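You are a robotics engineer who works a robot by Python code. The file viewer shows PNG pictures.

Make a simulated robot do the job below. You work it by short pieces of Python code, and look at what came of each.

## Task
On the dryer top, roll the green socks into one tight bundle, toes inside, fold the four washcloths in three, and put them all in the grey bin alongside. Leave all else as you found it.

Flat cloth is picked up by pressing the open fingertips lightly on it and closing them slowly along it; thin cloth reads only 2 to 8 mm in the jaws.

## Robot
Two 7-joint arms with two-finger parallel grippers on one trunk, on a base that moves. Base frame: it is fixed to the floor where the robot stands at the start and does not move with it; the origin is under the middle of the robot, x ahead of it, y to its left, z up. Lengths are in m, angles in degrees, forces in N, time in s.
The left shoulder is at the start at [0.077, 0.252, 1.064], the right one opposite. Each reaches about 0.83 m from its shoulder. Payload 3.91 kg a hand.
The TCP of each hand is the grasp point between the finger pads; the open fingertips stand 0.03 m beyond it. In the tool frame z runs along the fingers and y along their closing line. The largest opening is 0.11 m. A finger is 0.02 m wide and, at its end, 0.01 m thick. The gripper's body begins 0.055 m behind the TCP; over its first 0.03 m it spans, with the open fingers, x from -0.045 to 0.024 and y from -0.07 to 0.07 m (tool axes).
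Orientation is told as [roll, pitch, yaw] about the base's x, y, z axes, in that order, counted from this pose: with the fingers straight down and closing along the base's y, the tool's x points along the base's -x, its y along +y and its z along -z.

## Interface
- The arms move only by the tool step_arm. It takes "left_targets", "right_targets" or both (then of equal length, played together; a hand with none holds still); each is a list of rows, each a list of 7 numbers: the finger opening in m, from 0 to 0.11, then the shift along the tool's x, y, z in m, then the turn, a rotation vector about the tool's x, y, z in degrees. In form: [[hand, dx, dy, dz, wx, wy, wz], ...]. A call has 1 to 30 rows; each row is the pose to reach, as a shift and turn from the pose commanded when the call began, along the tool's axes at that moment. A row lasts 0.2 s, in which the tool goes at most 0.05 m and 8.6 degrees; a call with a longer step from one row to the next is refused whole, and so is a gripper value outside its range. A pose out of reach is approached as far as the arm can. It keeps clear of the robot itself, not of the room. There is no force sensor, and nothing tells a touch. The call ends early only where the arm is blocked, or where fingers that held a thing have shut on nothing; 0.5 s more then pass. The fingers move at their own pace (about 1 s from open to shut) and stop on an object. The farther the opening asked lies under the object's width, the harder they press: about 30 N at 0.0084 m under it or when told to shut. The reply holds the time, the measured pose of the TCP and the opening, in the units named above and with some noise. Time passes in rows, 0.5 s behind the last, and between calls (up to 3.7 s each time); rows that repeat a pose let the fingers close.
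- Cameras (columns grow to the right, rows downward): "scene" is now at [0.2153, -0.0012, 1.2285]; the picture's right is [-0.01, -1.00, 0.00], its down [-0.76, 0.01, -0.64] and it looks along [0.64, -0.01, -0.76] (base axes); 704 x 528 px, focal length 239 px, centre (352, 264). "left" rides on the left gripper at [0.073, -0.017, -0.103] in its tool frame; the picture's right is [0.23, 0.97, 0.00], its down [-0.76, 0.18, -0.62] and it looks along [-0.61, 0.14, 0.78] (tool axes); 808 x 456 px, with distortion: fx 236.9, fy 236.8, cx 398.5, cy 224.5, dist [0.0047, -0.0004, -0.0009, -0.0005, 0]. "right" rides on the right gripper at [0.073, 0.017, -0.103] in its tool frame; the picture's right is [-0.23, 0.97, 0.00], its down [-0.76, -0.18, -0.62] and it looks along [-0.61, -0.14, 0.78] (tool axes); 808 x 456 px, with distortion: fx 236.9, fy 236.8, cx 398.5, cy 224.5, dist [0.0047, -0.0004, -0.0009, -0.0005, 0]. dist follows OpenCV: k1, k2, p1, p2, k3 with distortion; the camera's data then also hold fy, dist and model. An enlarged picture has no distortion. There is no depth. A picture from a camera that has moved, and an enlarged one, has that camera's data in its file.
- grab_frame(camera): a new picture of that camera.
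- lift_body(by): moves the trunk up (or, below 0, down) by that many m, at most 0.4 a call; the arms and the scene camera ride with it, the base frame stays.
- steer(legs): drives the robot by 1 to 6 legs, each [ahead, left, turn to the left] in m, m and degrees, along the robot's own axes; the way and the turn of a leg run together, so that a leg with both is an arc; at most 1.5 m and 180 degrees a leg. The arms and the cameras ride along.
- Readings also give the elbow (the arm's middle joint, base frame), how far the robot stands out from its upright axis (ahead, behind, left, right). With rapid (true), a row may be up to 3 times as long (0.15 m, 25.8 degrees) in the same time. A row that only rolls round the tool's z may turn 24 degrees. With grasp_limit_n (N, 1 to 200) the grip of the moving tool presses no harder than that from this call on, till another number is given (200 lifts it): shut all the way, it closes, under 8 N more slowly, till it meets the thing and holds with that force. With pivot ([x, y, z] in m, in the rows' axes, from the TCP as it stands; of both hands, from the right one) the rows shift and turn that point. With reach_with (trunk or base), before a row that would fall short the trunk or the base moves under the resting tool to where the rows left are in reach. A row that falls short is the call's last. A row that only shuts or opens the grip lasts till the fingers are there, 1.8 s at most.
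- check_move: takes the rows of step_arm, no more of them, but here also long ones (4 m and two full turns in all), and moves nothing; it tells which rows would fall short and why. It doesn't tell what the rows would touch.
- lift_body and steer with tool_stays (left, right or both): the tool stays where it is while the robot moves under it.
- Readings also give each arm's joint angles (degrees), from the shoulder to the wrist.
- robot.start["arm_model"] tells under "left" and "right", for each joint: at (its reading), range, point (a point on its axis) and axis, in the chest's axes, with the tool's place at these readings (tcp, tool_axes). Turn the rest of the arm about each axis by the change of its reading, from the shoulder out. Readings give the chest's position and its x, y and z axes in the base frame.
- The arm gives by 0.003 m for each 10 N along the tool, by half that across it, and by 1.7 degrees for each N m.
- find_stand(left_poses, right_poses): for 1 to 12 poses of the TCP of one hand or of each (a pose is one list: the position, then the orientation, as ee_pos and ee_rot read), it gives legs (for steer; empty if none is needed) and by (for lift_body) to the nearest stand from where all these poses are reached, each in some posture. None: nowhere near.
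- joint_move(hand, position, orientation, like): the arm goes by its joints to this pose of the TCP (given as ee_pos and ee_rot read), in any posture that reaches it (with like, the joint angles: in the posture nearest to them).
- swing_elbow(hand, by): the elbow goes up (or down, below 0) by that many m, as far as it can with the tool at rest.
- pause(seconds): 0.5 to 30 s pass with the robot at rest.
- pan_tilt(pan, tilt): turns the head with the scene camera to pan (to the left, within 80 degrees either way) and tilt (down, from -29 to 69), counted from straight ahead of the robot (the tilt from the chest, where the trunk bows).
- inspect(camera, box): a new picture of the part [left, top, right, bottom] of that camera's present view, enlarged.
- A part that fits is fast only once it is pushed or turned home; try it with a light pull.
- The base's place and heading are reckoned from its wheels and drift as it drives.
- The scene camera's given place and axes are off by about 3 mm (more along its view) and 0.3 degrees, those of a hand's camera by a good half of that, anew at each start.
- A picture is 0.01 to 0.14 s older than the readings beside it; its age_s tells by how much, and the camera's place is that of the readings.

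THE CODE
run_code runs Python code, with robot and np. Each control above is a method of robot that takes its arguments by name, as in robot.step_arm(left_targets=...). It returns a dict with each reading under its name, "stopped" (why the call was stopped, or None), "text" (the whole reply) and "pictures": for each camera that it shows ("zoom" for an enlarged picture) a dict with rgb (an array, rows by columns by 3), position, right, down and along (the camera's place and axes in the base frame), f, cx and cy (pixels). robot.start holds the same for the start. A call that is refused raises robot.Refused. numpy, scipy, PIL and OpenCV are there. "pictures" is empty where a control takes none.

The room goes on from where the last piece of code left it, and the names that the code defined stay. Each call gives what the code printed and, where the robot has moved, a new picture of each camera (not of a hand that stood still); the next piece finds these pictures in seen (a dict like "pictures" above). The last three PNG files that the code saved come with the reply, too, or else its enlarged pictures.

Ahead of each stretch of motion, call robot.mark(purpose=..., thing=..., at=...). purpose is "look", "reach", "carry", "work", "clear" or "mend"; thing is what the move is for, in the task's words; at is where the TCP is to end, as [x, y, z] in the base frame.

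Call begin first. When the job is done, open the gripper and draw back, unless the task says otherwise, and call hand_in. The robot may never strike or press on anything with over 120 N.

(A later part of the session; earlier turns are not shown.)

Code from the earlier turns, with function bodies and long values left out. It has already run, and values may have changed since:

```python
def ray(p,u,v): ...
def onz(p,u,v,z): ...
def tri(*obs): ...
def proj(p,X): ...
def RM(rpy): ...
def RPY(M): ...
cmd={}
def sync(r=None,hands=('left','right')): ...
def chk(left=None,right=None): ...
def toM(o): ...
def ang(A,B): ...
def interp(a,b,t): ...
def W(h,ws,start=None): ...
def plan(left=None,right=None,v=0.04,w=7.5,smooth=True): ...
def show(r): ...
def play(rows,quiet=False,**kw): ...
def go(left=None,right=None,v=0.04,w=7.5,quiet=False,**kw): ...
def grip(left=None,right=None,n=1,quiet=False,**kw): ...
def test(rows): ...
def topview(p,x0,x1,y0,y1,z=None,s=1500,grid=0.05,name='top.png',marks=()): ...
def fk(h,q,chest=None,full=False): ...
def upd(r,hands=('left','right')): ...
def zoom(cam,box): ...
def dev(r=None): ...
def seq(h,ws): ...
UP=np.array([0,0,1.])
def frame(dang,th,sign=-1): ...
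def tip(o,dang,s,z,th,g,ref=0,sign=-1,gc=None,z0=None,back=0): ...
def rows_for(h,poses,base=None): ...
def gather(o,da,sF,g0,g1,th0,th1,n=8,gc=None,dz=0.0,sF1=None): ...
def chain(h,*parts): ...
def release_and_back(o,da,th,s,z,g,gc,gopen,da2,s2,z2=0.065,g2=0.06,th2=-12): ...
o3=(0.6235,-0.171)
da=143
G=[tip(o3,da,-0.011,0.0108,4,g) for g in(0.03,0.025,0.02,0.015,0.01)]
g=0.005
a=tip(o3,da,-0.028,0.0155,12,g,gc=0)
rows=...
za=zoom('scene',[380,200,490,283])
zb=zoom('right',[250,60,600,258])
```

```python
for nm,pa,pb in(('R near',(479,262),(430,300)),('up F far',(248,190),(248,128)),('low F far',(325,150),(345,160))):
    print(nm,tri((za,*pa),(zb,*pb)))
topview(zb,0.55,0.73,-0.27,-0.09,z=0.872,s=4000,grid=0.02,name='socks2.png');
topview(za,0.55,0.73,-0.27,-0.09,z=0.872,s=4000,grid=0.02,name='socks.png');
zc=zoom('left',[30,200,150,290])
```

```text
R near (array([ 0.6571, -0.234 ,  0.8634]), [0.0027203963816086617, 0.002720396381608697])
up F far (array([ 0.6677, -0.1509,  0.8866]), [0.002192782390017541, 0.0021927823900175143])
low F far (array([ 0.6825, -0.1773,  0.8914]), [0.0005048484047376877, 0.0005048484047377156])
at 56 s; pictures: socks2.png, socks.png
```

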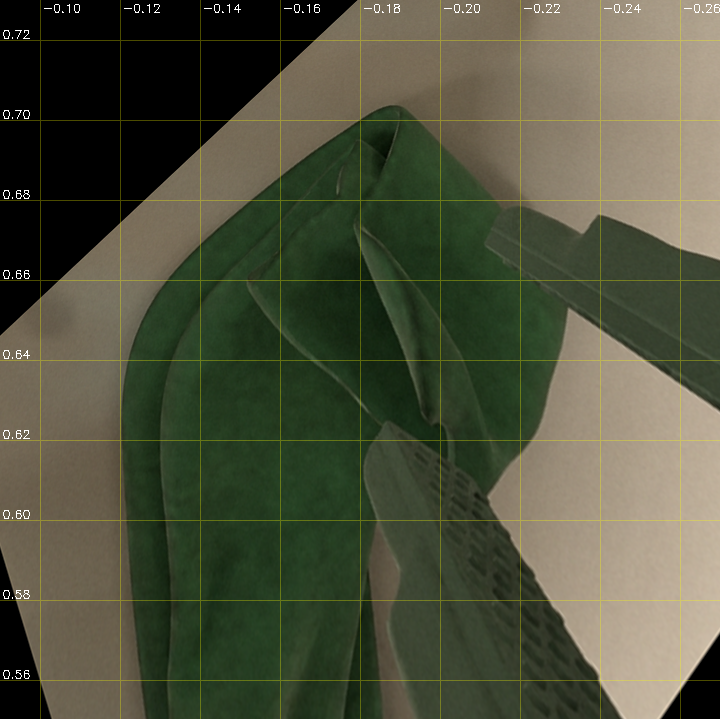

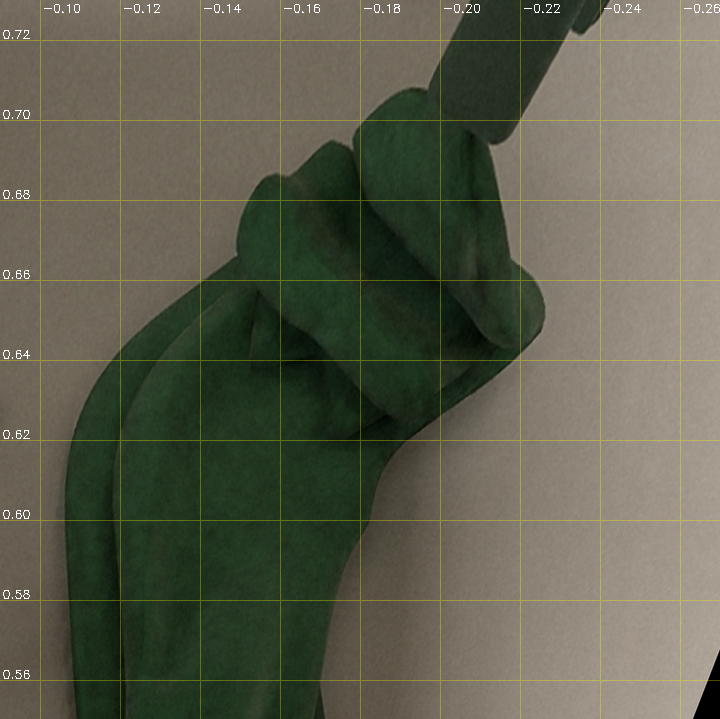

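```python
o=(0.678,-0.209);da=135
G=gather(o,da,0.021,0.032,0.010,-18,-24,n=5,gc=0.0)
above=(G[0][0]-0.03*frame(da,-18)[1],G[0][1],G[0][2])
rows=chain('right',([above,G[0]],[0.025,0.01],7),G[1:])
robot.mark(purpose='work',thing='roll the green socks',at=[0.62,-0.15,0.91])
r=play(rows);print(dev())
zb0=zoom('right',[280,90,520,226])
g=r['right_grip_width']
rows=plan(right=[tip(o,da,0.016,0.032,-8,g,gc=0),tip(o,142,0.04,0.046,14,g,gc=0)],v=0.011,w=7)
r=play(rows)
za=zoom('scene',[380,200,490,283]);zb=zoom('right',[250,60,600,258])
```

```text
t 58.8 stopped: None
  left [0.4601, 0.1999, 0.9899] [-0.2, -0.1, -10.1] g 0.0496 q [134.1, 50.7, -80.9, 127.6, 107.5, -99.5, 69.0] elb [0.3749, 0.4911, 1.1189]
  right [0.6756, -0.2063, 0.8866] [-24.2, 0.0, -135.0] g 0.0034 q [122.8, 29.9, -92.7, 60.5, -64.8, 94.3, -13.9] elb [0.4512, -0.392, 1.068]
{'left': [0.0001, -0.0001, -0.0001], 'right': [0.0006, -0.0003, 0.0005]}
t 60.7 stopped: None
  left [0.4601, 0.1999, 0.9899] [-0.2, -0.1, -10.1] g 0.0496 q [134.2, 50.6, -80.8, 127.6, 107.6, -99.6, 69.0] elb [0.3749, 0.4911, 1.1189]
  right [0.6417, -0.1805, 0.9281] [14.0, -0.1, -128.3] g 0.0032 q [137.7, 32.8, -103.2, 96.5, -91.3, 86.7, 11.0] elb [0.4339, -0.4069, 1.1381]
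at 61 s; pictures: scene, right, 115_zoom.png, 117_zoom.png, 118_zoom.png
```

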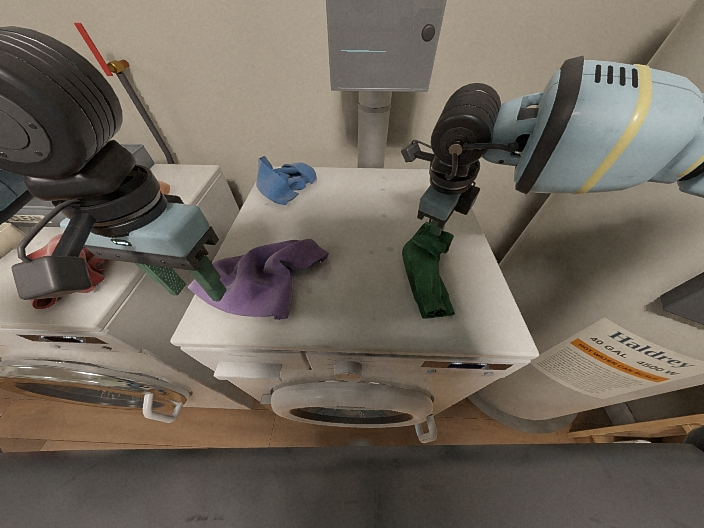

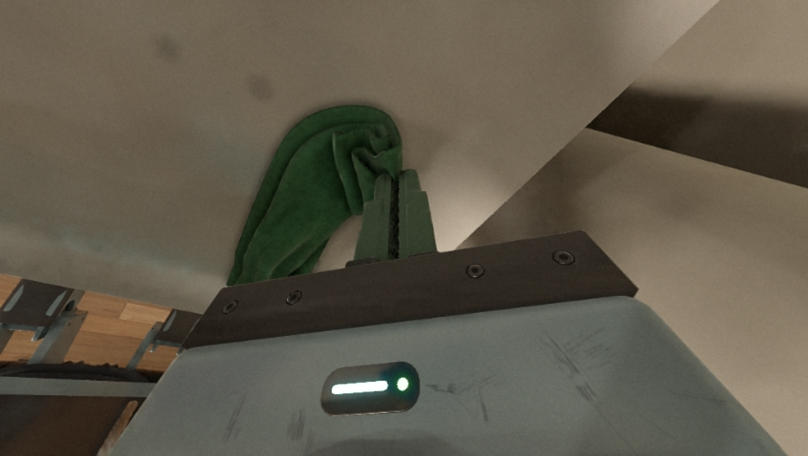

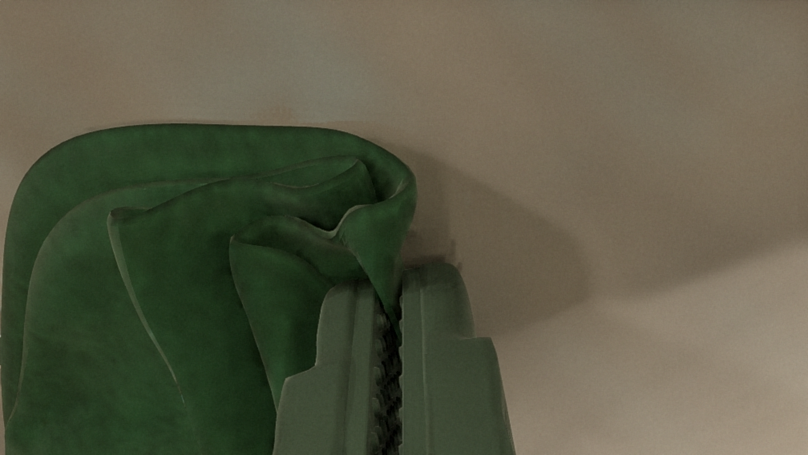

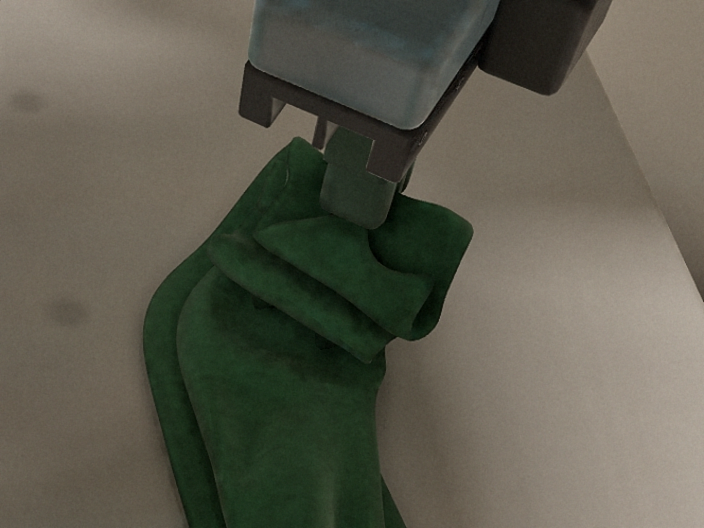

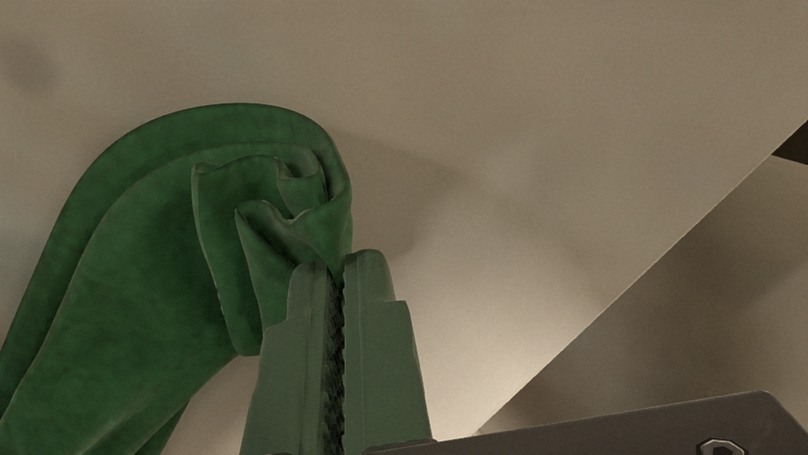

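```python
rows=plan(right=[tip((0.633,-0.168),150,0,0.043,27,g,gc=0),tip((0.616,-0.158),157,0,0.030,38,g,gc=0)],v=0.009,w=7)
r=play(rows)
zb=zoom('right',[250,60,600,258]);zc=zoom('left',[0,170,200,320])
```

```text
t 62.5 stopped: None
  left [0.4601, 0.1999, 0.9898] [-0.2, -0.1, -10.1] g 0.0496 q [134.3, 50.6, -80.7, 127.6, 107.7, -99.6, 69.0] elb [0.3752, 0.4908, 1.118]
  right [0.5991, -0.1507, 0.9065] [38.2, 0.2, -113.0] g 0.003 q [140.6, 30.1, -112.0, 119.9, -118.0, 86.2, 25.7] elb [0.4381, -0.3941, 1.1489]
at 63 s; pictures: scene, right, 121_zoom.png, 122_zoom.png
```

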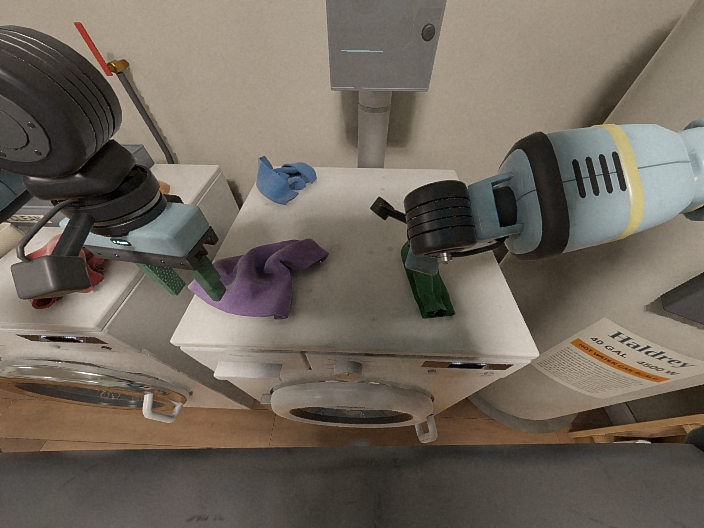

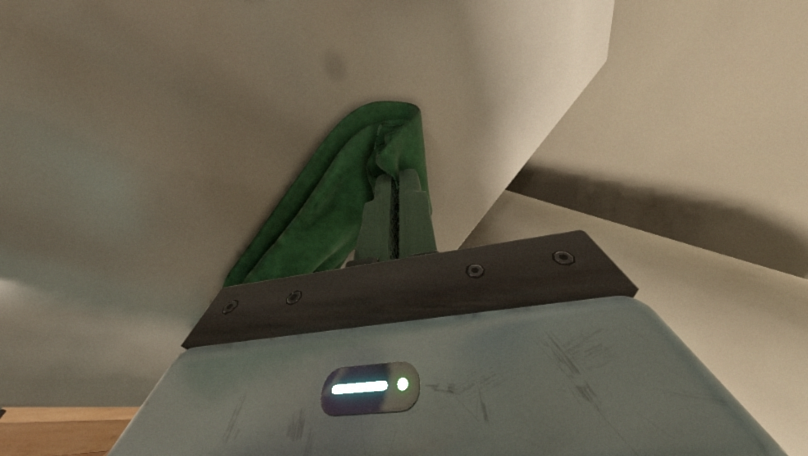

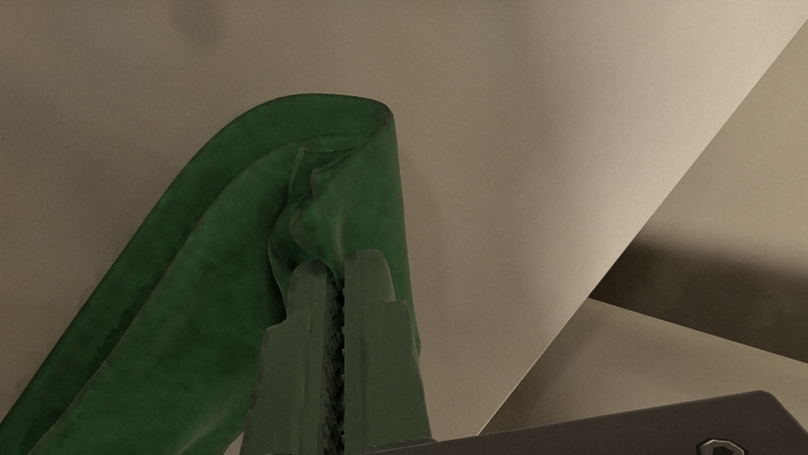

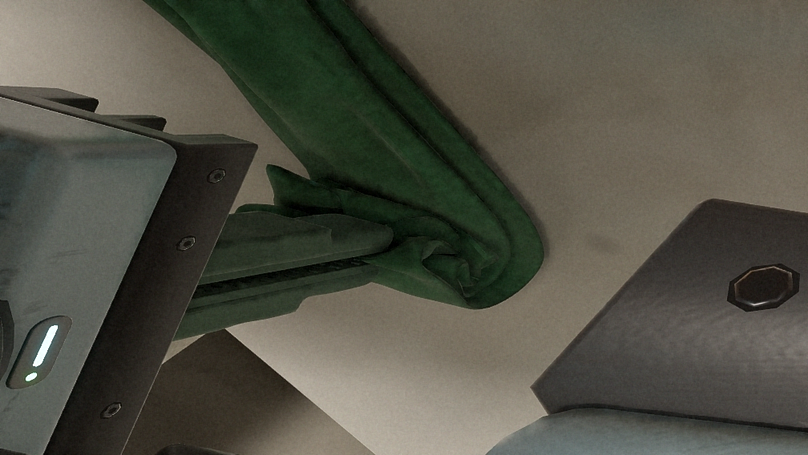

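```python
oo=(0.606,-0.154)
a=tip(oo,160,0,0.021,28,g,gc=0)
rows=chain('right',([a],0.006,7),[(a[0],a[1],0.013)],([tip(oo,160,0.008,0.048,20,0.013),tip(oo,163,-0.025,0.066,-12,0.04)],[0.012,0.02],7))
r=play(rows)
za=zoom('scene',[375,210,485,293]);zb=zoom('right',[250,60,600,258]);zc=zoom('left',[30,180,190,300])
```

```text
t 65.4 stopped: None
  left [0.4602, 0.1999, 0.9899] [-0.1, -0.1, -10.1] g 0.0496 q [134.4, 50.6, -80.7, 127.5, 107.8, -99.7, 69.0] elb [0.3752, 0.4908, 1.118]
  right [0.6357, -0.1627, 0.9475] [-12.0, 0.1, -107.1] g 0.0396 q [135.0, 28.6, -98.6, 77.8, -67.5, 94.9, -24.0] elb [0.4481, -0.3851, 1.1269]
at 65 s; pictures: scene, right, 125_zoom.png, 126_zoom.png, 127_zoom.png
```

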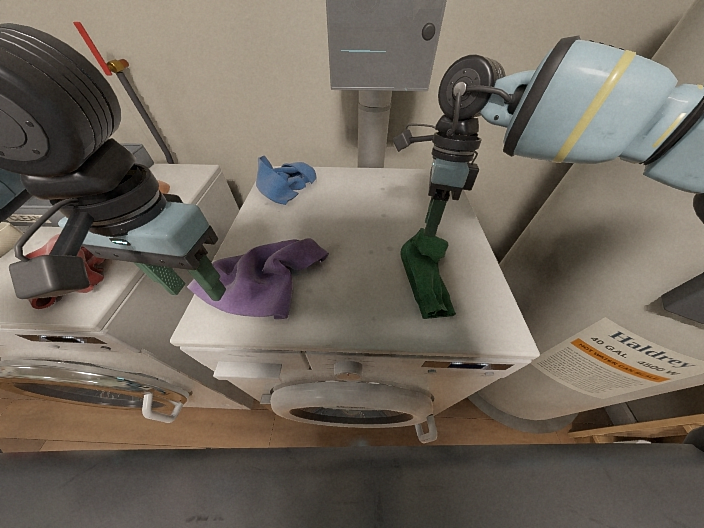

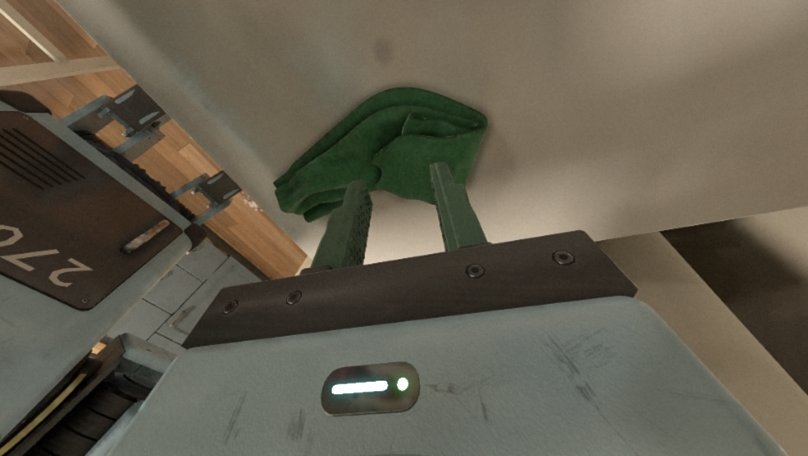

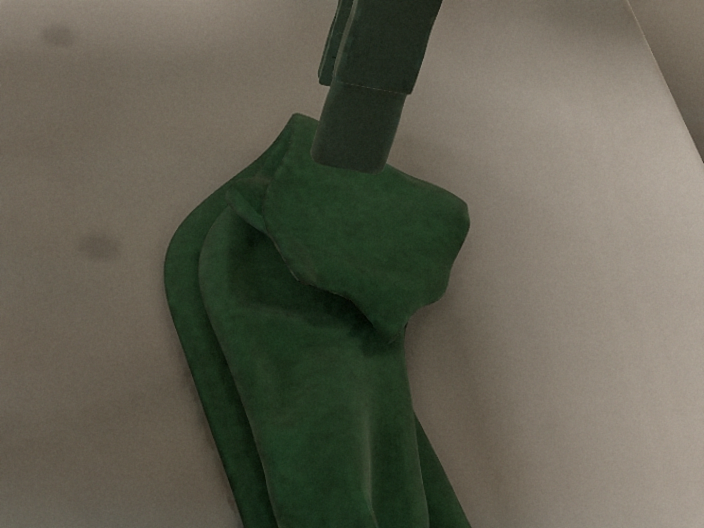

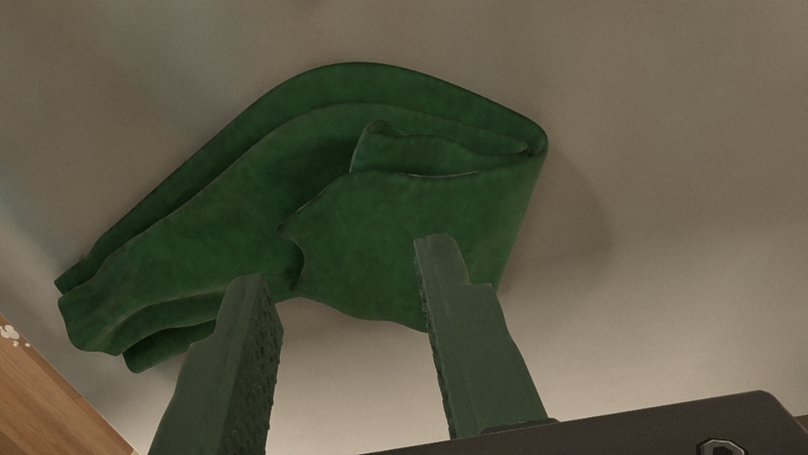

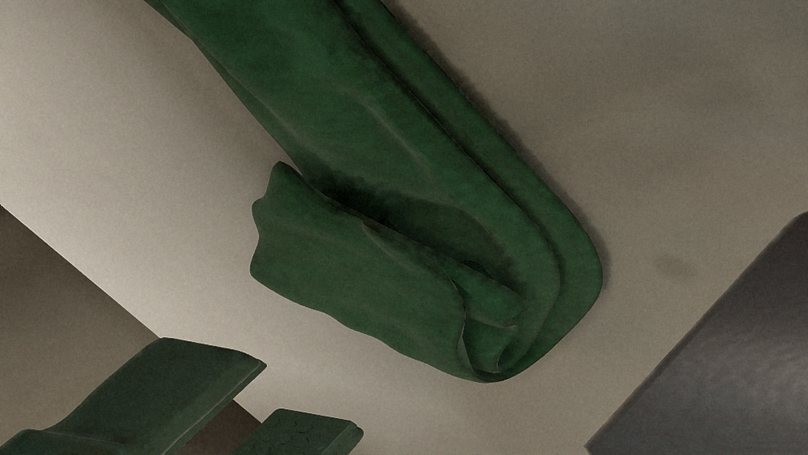

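```python
for nm,pa,pb,pc in(('R far',(298,115),(547,138),(490,381)),('R near',(468,207),(497,300),(252,270)),('low tip near',(398,340),(297,295),(280,163)),('up F far',(232,190),(378,122),(518,320))):
    print(nm,tri((za,*pa),(zb,*pb),(zc,*pc)))
topview(zb,0.55,0.73,-0.27,-0.09,z=0.872,s=4000,grid=0.02,name='socks2.png');
topview(za,0.45,0.73,-0.27,-0.07,z=0.865,s=3000,grid=0.02,name='socks.png');
```

```text
R far (array([ 0.6844, -0.1622,  0.8762]), [0.0023138111164934406, 0.004249049108169014, 0.005815850874238786])
R near (array([ 0.6457, -0.2176,  0.8648]), [0.00590730240945689, 0.009735875135181246, 0.014671507288204008])
low tip near (array([ 0.5858, -0.1758,  0.8692]), [0.00342260015562549, 0.0019042209883110316, 0.0029940131581628017])
up F far (array([ 0.6464, -0.1331,  0.8769]), [0.0029064463604049707, 0.0016096878302938908, 0.0023651904304445226])
at 65 s; pictures: socks2.png, socks.png
```

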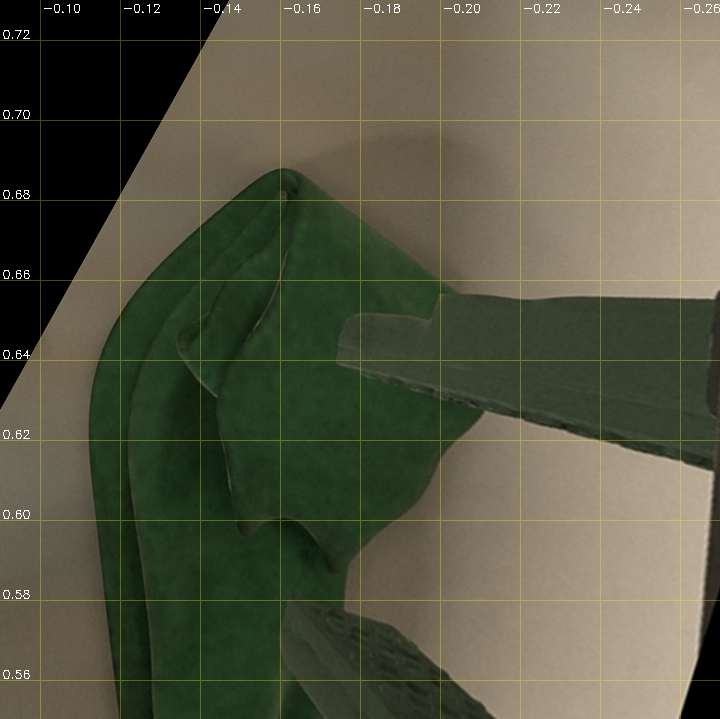

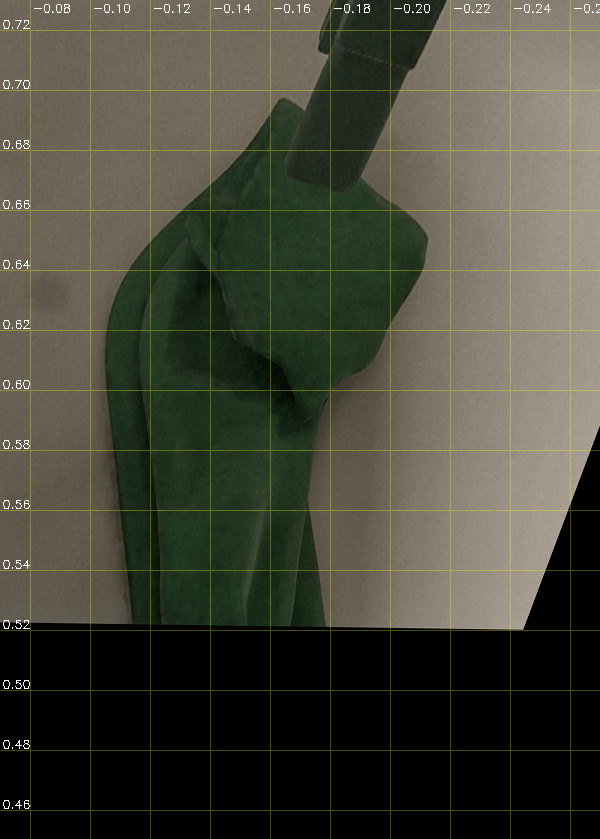

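```python
o=(0.665,-0.187);da=146
G=gather(o,da,0.031,0.042,0.012,-16,-28,n=6,gc=0.0)
above=(G[0][0]-0.025*frame(da,-16)[1],G[0][1],G[0][2])
rows=chain('right',([above,G[0]],[0.025,0.01],7),G[1:])
robot.mark(purpose='work',thing='roll the green socks',at=[0.58,-0.15,0.905])
r=play(rows);print(dev())
zb0=zoom('right',[280,90,520,226])
g=r['right_grip_width']
rows=plan(right=[tip(o,da,0.02,0.035,-8,g,gc=0),tip(o,152,0.028,0.058,20,g,gc=0)],v=0.011,w=7)
r=play(rows)
za=zoom('scene',[375,210,485,293]);zb=zoom('right',[250,60,600,258]);zc=zoom('left',[30,180,190,300])
```

```text
t 69.1 stopped: None
  left [0.46, 0.2, 0.99] [-0.2, -0.1, -10.1] g 0.0496 q [134.2, 50.6, -80.8, 127.6, 107.6, -99.6, 69.0] elb [0.375, 0.491, 1.1189]
  right [0.6551, -0.1805, 0.8876] [-28.1, 0.2, -123.8] g 0.0068 q [125.3, 26.9, -98.7, 60.9, -57.9, 95.9, -22.4] elb [0.458, -0.3761, 1.0781]
{'left': [0.0, 0.0, 0.0], 'right': [-0.0003, 0.0, 0.0011]}
t 71.0 stopped: None
  left [0.4601, 0.1998, 0.9896] [-0.1, -0.1, -10.1] g 0.0496 q [134.3, 50.6, -80.7, 127.6, 107.7, -99.6, 69.0] elb [0.375, 0.4911, 1.1179]
  right [0.6309, -0.1696, 0.9386] [20.1, 0.2, -118.0] g 0.0068 q [143.4, 32.7, -108.2, 103.7, -94.2, 82.0, 8.0] elb [0.427, -0.4069, 1.1632]
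at 71 s; pictures: scene, right, 132_zoom.png, 133_zoom.png, 134_zoom.png
```

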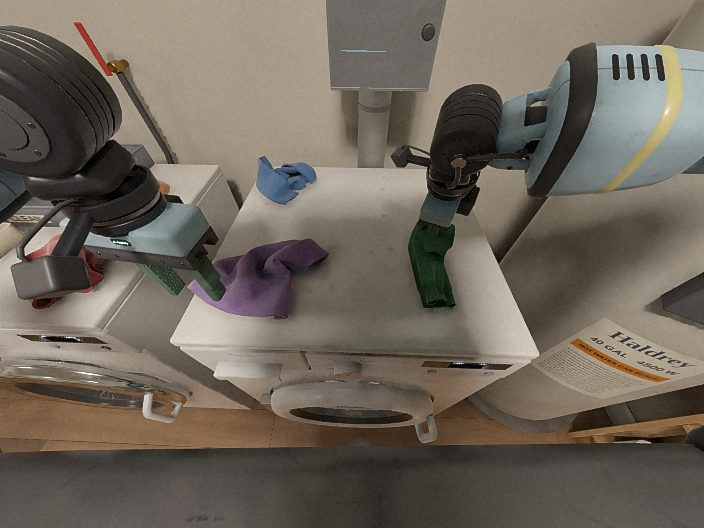

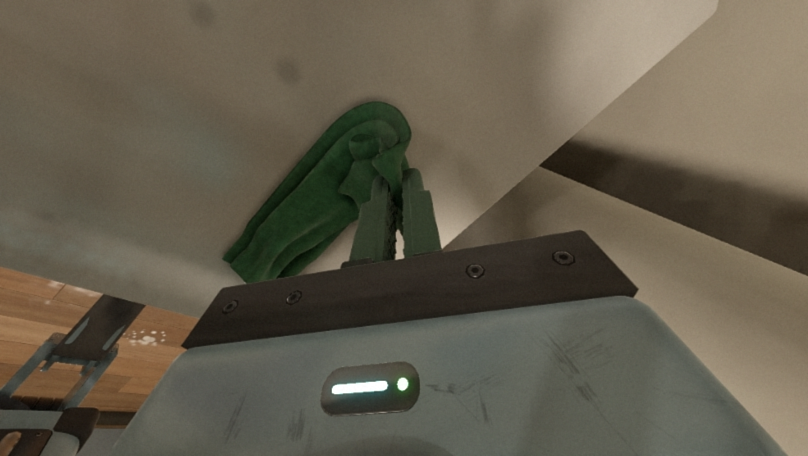

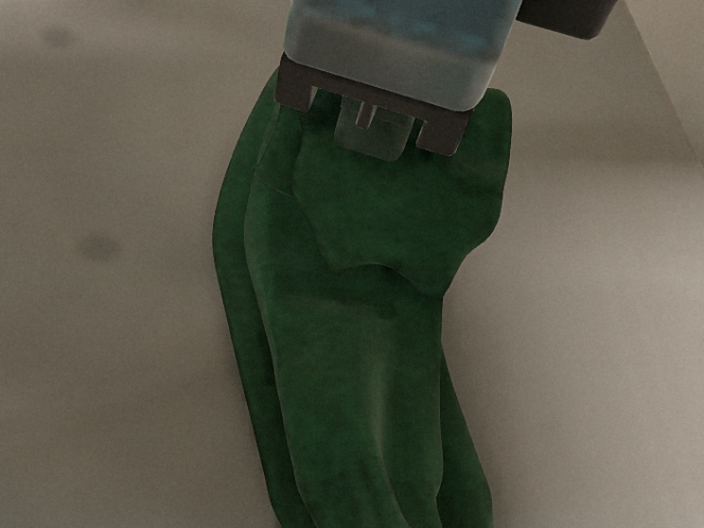

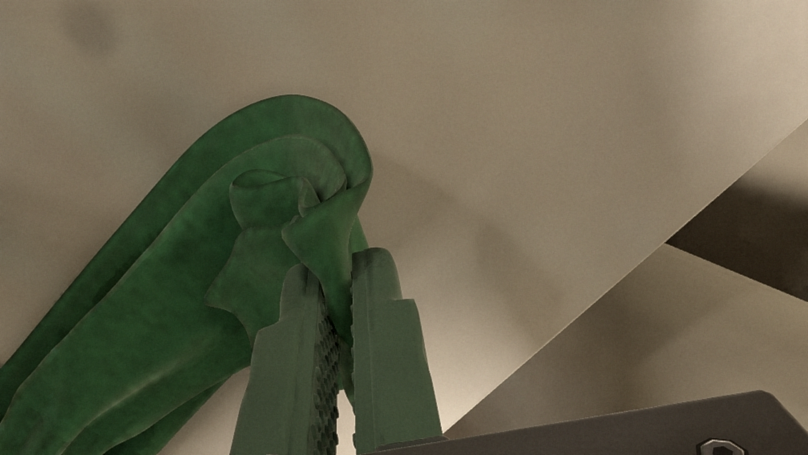

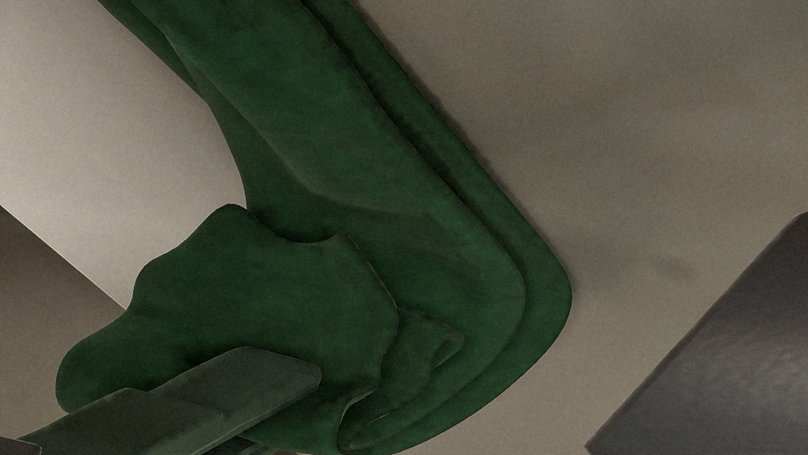

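```python
rows=plan(right=[tip((0.642,-0.17),157,0,0.066,62,g,gc=0),tip((0.624,-0.163),164,0,0.05,61,g,gc=0),tip((0.602,-0.158),170,0,0.036,54,g,gc=0)],v=0.009,w=7)
r=test(rows)
if 'every row' in r['text']:
    r=play(rows)
    zb=zoom('right',[250,60,600,258]);zc=zoom('left',[30,170,190,290])
```

```text
12 rows: every row is in reach
t 73.9 stopped: None
  left [0.4602, 0.1999, 0.9899] [-0.2, -0.1, -10.0] g 0.0496 q [134.4, 50.6, -80.6, 127.5, 107.8, -99.7, 69.0] elb [0.375, 0.4911, 1.1179]
  right [0.5787, -0.1537, 0.9065] [54.2, 0.2, -100.2] g 0.0068 q [146.4, 29.5, -124.9, 133.4, -140.1, 84.9, 34.3] elb [0.4301, -0.3941, 1.1718]
at 74 s; pictures: scene, right, 138_zoom.png, 139_zoom.png
```

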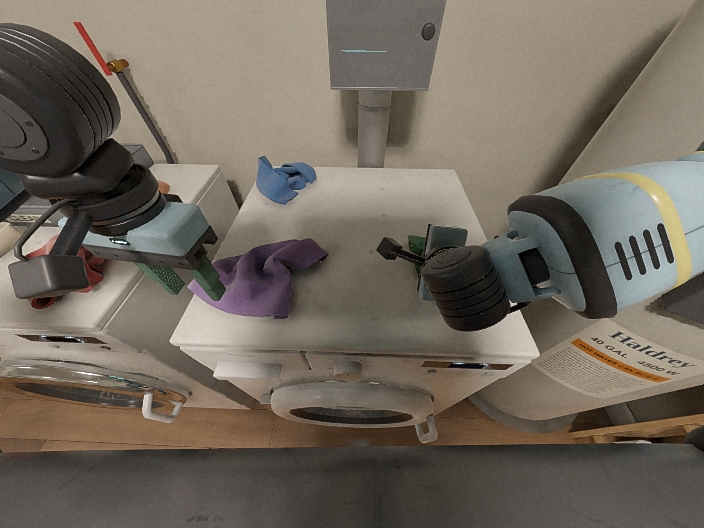

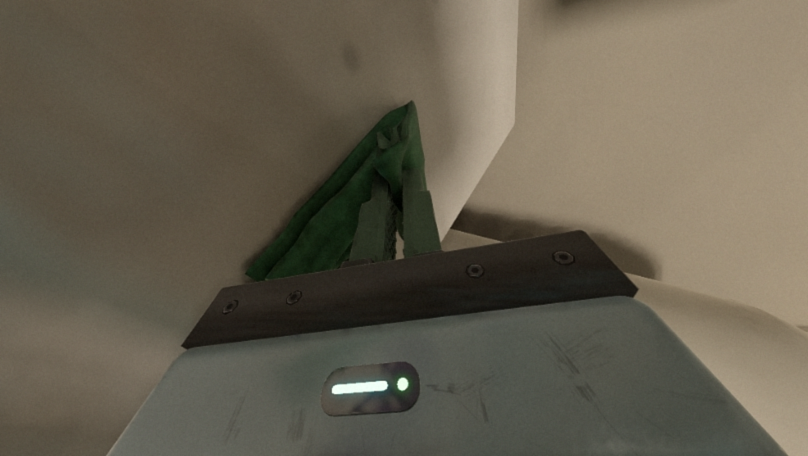

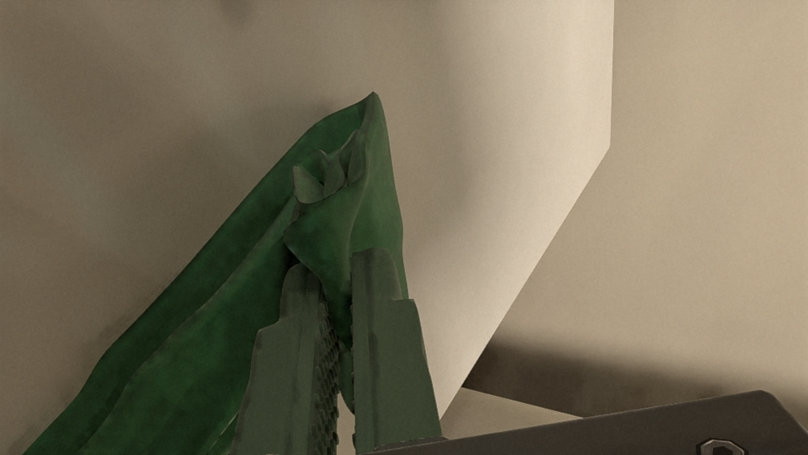

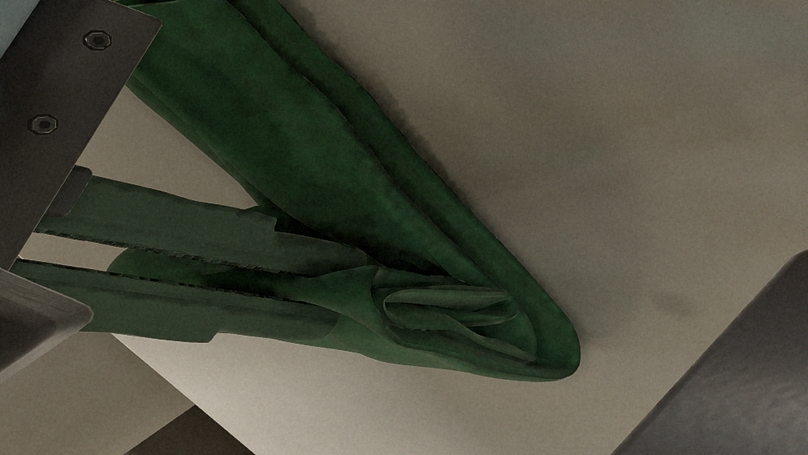

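```python
def lay_release(oo,da,z,th,g,gopen=0.032,fwd=0.018,zup=0.06):
    a=tip(oo,da,0,z,th,g,gc=0);d,f,n,M=frame(da,th)
    op=[(a[0]+(gg-g)/2*d,a[1],gg) for gg in np.linspace(g+0.007,gopen,3)]
    b=op[-1];up=(b[0]+fwd*d+UP*(zup-z),b[1],gopen)
    return chain('right',([a],0.007,7),op,([up],0.012,7))
rows=lay_release((0.601,-0.158),172,0.021,12,g)
r=play(rows)
za=zoom('scene',[375,210,485,293]);zb=zoom('right',[250,60,600,258]);zc=zoom('left',[30,170,190,290])
```

```text
t 77.2 stopped: None
  left [0.4601, 0.2, 0.9899] [-0.1, -0.1, -10.1] g 0.0496 q [134.2, 50.6, -80.8, 127.6, 107.5, -99.6, 69.0] elb [0.3751, 0.491, 1.119]
  right [0.5643, -0.1529, 0.9418] [12.2, 0.1, -97.9] g 0.0324 q [151.2, 35.8, -113.7, 114.8, -83.1, 73.7, -7.1] elb [0.4027, -0.4242, 1.1939]
at 77 s; pictures: scene, right, 142_zoom.png, 143_zoom.png, 144_zoom.png
```

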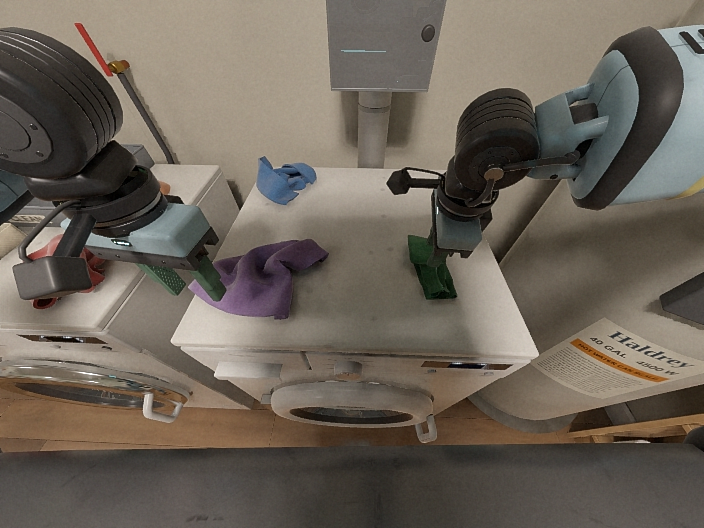

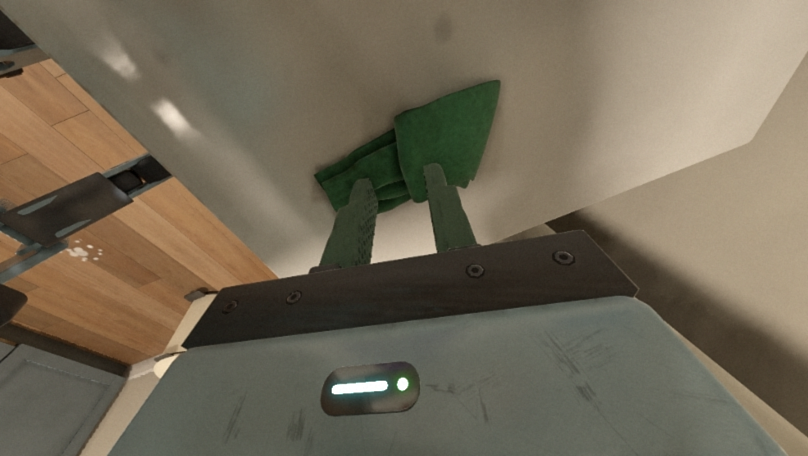

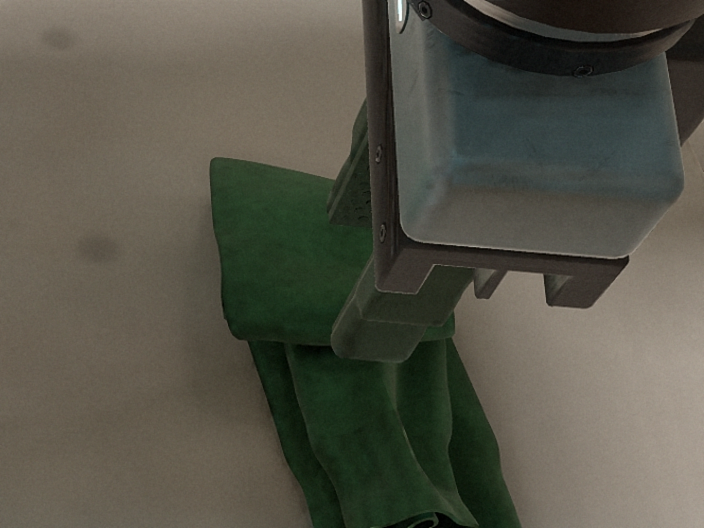

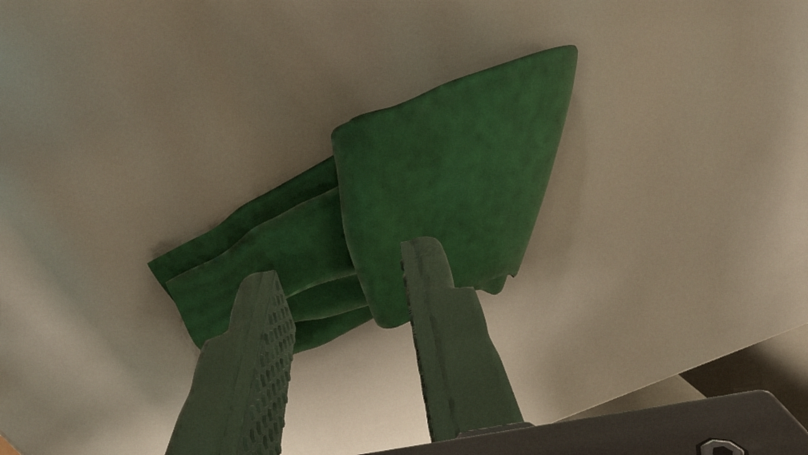

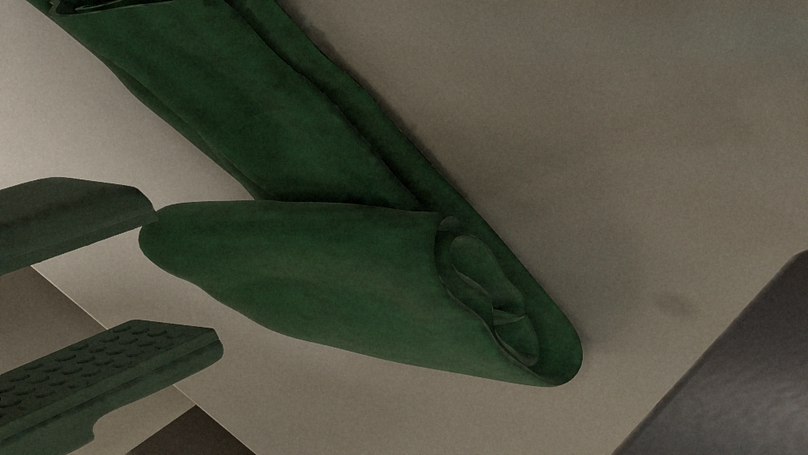

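```python
for nm,pa,pb,pc in(('R far',(212,159),(576,47),(570,378)),('F far',(232,335),(335,132),(440,214)),('F near',(452,335),(385,325),(143,225))):
    print(nm,tri((za,*pa),(zb,*pb),(zc,*pc)))
print('cuff',onz(zb,149,264,0.856))
topview(zb,0.49,0.70,-0.23,-0.07,z=0.872,s=3500,grid=0.02,name='socks2.png');
topview(seen['scene'],0.49,0.70,-0.23,-0.07,z=0.86,s=3500,grid=0.02,name='socks.png');
```

```text
R far (array([ 0.6627, -0.1301,  0.8742]), [0.0034629040111477365, 0.00271189815024672, 0.002124157441016062])
F far (array([ 0.5854, -0.1236,  0.874 ]), [0.0032502064776154973, 0.0023624250915348817, 0.003282465219237355])
F near (array([ 0.5755, -0.1833,  0.8909]), [0.0039018619543926773, 0.0031490107221969804, 0.0029220979065373897])
cuff [ 0.5119 -0.1435  0.856 ]
at 77 s; pictures: socks2.png, socks.png
```

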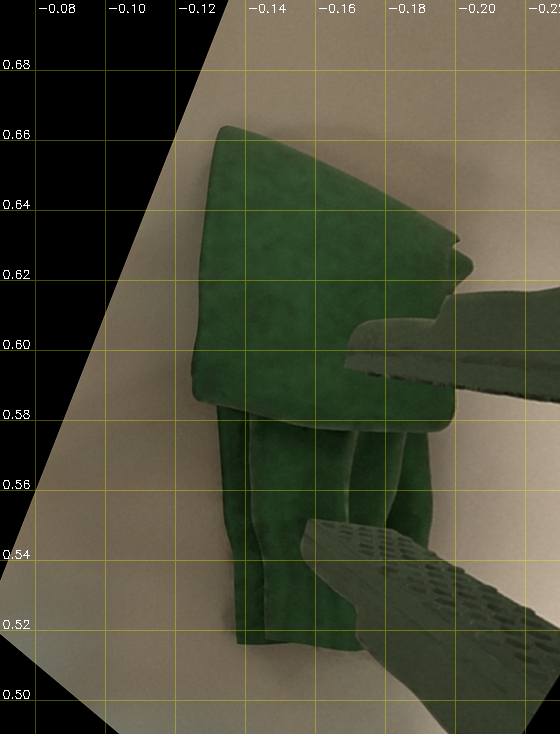

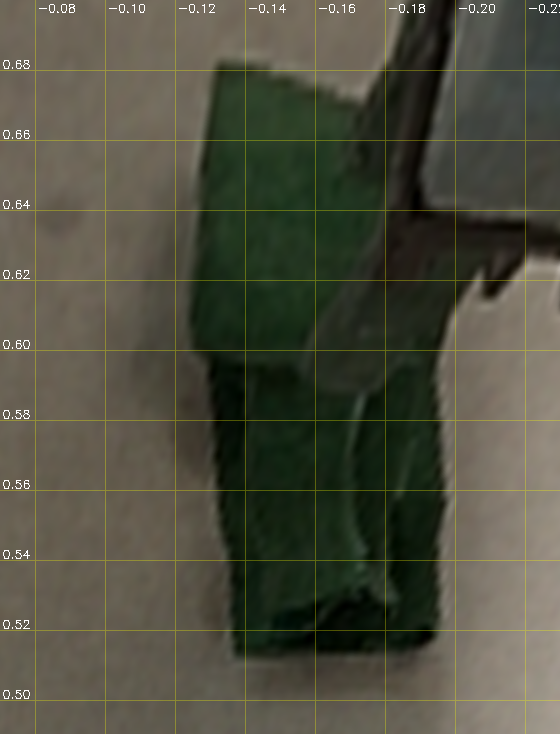

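```python
o=(0.647,-0.164);da=163
G=gather(o,da,0.030,0.042,0.014,-16,-26,n=6,gc=0.0)
above=(G[0][0]-0.035*frame(da,-16)[1],G[0][1],G[0][2])
rows=chain('right',([above,G[0]],[0.025,0.01],7),G[1:])
g=0.009
flip=[tip(o,da,0.012,0.035,-10,g,gc=0),tip((0.64,-0.164),172,0,0.06,18,g,gc=0),tip((0.618,-0.162),180,0,0.052,40,g,gc=0),tip((0.598,-0.162),184,0,0.036,48,g,gc=0)]
r=test({'right':rows['right']+flip})
if 'every row' in r['text']:
    robot.mark(purpose='work',thing='roll the green socks',at=[0.58,-0.16,0.91])
    r=play(rows);print(dev())
    r=go(right=flip,v=0.011,w=7)
    za=zoom('scene',[375,210,485,293]);zb=zoom('right',[250,60,600,258]);zc=zoom('left',[30,170,190,290])
```

```text
19 rows: every row is in reach
t 82.0 stopped: None
  left [0.4598, 0.2002, 0.9901] [-0.2, -0.2, -10.0] g 0.0496 q [134.3, 50.6, -80.7, 127.6, 107.6, -99.6, 69.0] elb [0.3751, 0.4911, 1.118]
  right [0.6373, -0.1609, 0.8904] [-26.3, 0.0, -107.0] g 0.0124 q [131.8, 22.6, -109.9, 64.3, -53.1, 94.8, -35.3] elb [0.4629, -0.353, 1.1081]
{'left': [-0.0002, 0.0002, 0.0001], 'right': [0.0004, 0.0, 0.0034]}
t 85.1 stopped: None
  left [0.4602, 0.1998, 0.9902] [-0.2, -0.1, -10.1] g 0.0496 q [134.4, 50.6, -80.6, 127.5, 107.8, -99.7, 69.0] elb [0.3751, 0.4911, 1.118]
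  right [0.5765, -0.1642, 0.9085] [48.0, 0.2, -86.1] g 0.008 q [145.2, 42.4, -121.2, 135.4, -139.9, 70.9, 13.7] elb [0.3962, -0.457, 1.1518]
at 85 s; pictures: scene, right, 149_zoom.png, 150_zoom.png, 151_zoom.png
```

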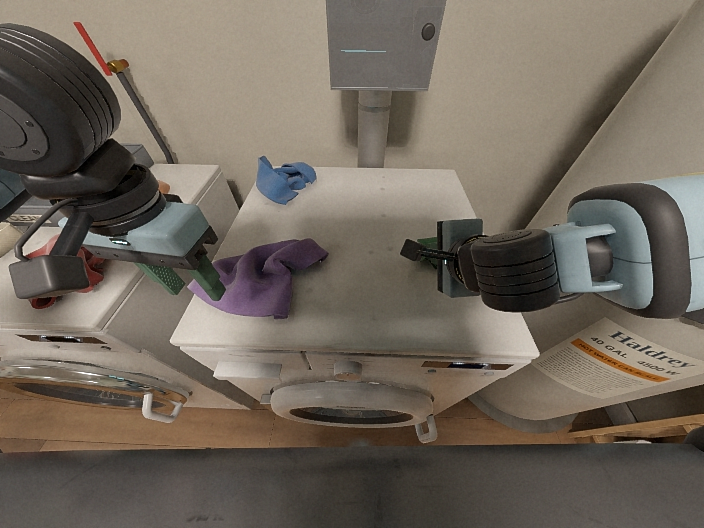

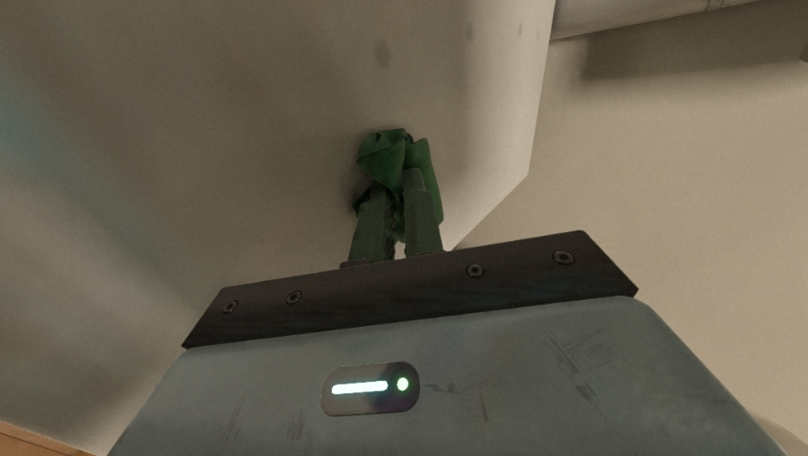

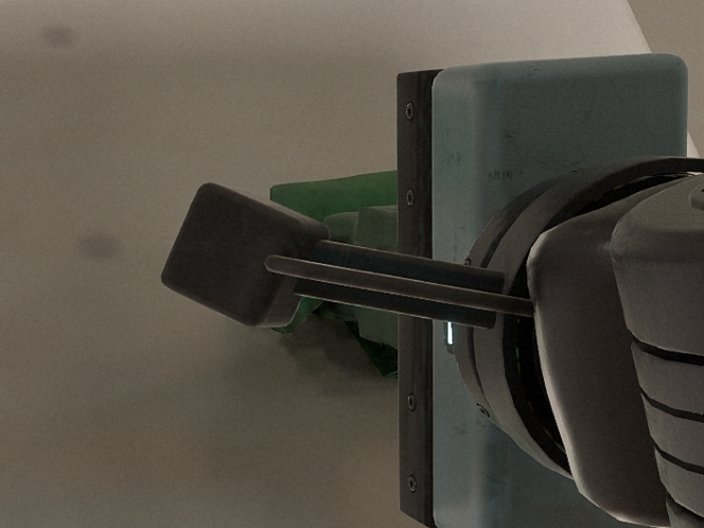

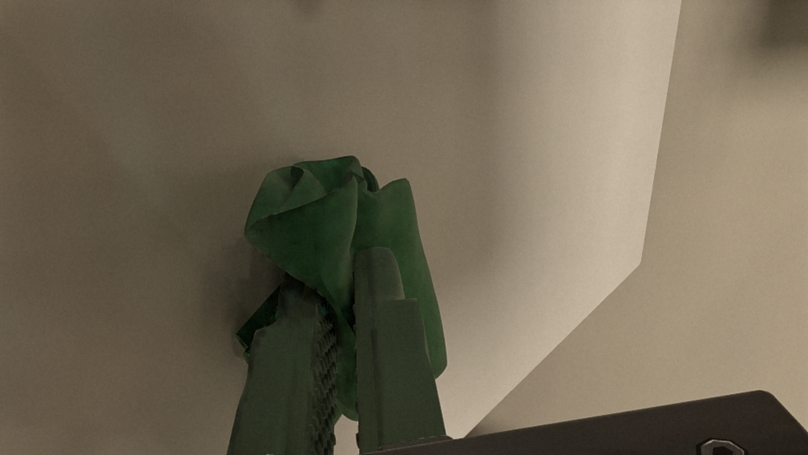

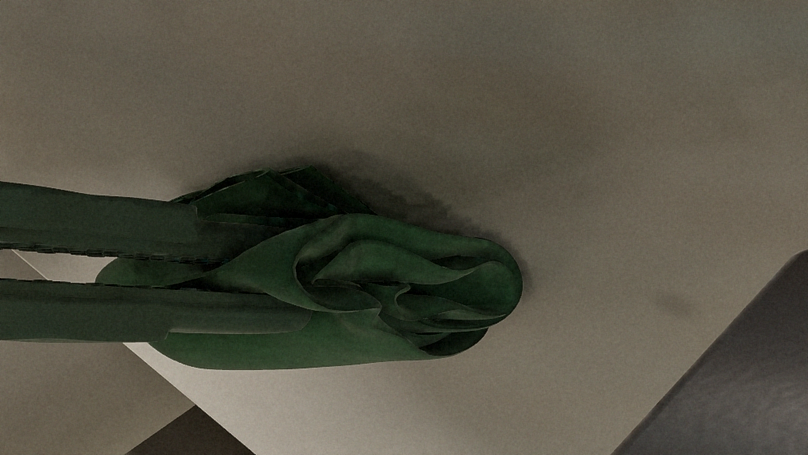

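```python
rows=lay_release((0.583,-0.163),184,0.028,14,0.008,gopen=0.04,fwd=0.016,zup=0.07)
pre=plan(right=[tip((0.586,-0.163),184,0,0.034,36,0.008,gc=0)],v=0.007)['right']
keep=cmd['right'];cmd['right']=pre[-1];rows=lay_release((0.583,-0.163),184,0.028,14,0.008,gopen=0.04,fwd=0.016,zup=0.07);cmd['right']=keep
rows={'right':pre+rows['right']}
r=test(rows)
if 'every row' in r['text']:
    r=play(rows)
    za=zoom('scene',[375,210,485,293]);zb=zoom('right',[250,60,600,258]);zc=zoom('left',[20,160,160,265])
```

```text
13 rows: every row is in reach
t 88.1 stopped: None
  left [0.4602, 0.1999, 0.99] [-0.2, -0.1, -10.0] g 0.0496 q [134.3, 50.6, -80.7, 127.6, 107.7, -99.7, 69.0] elb [0.3751, 0.4911, 1.118]
  right [0.5442, -0.1661, 0.9521] [13.9, 0.0, -86.1] g 0.0398 q [151.7, 41.7, -110.9, 121.1, -85.0, 74.4, -17.2] elb [0.386, -0.4522, 1.1871]
at 88 s; pictures: scene, right, 155_zoom.png, 156_zoom.png, 157_zoom.png
```

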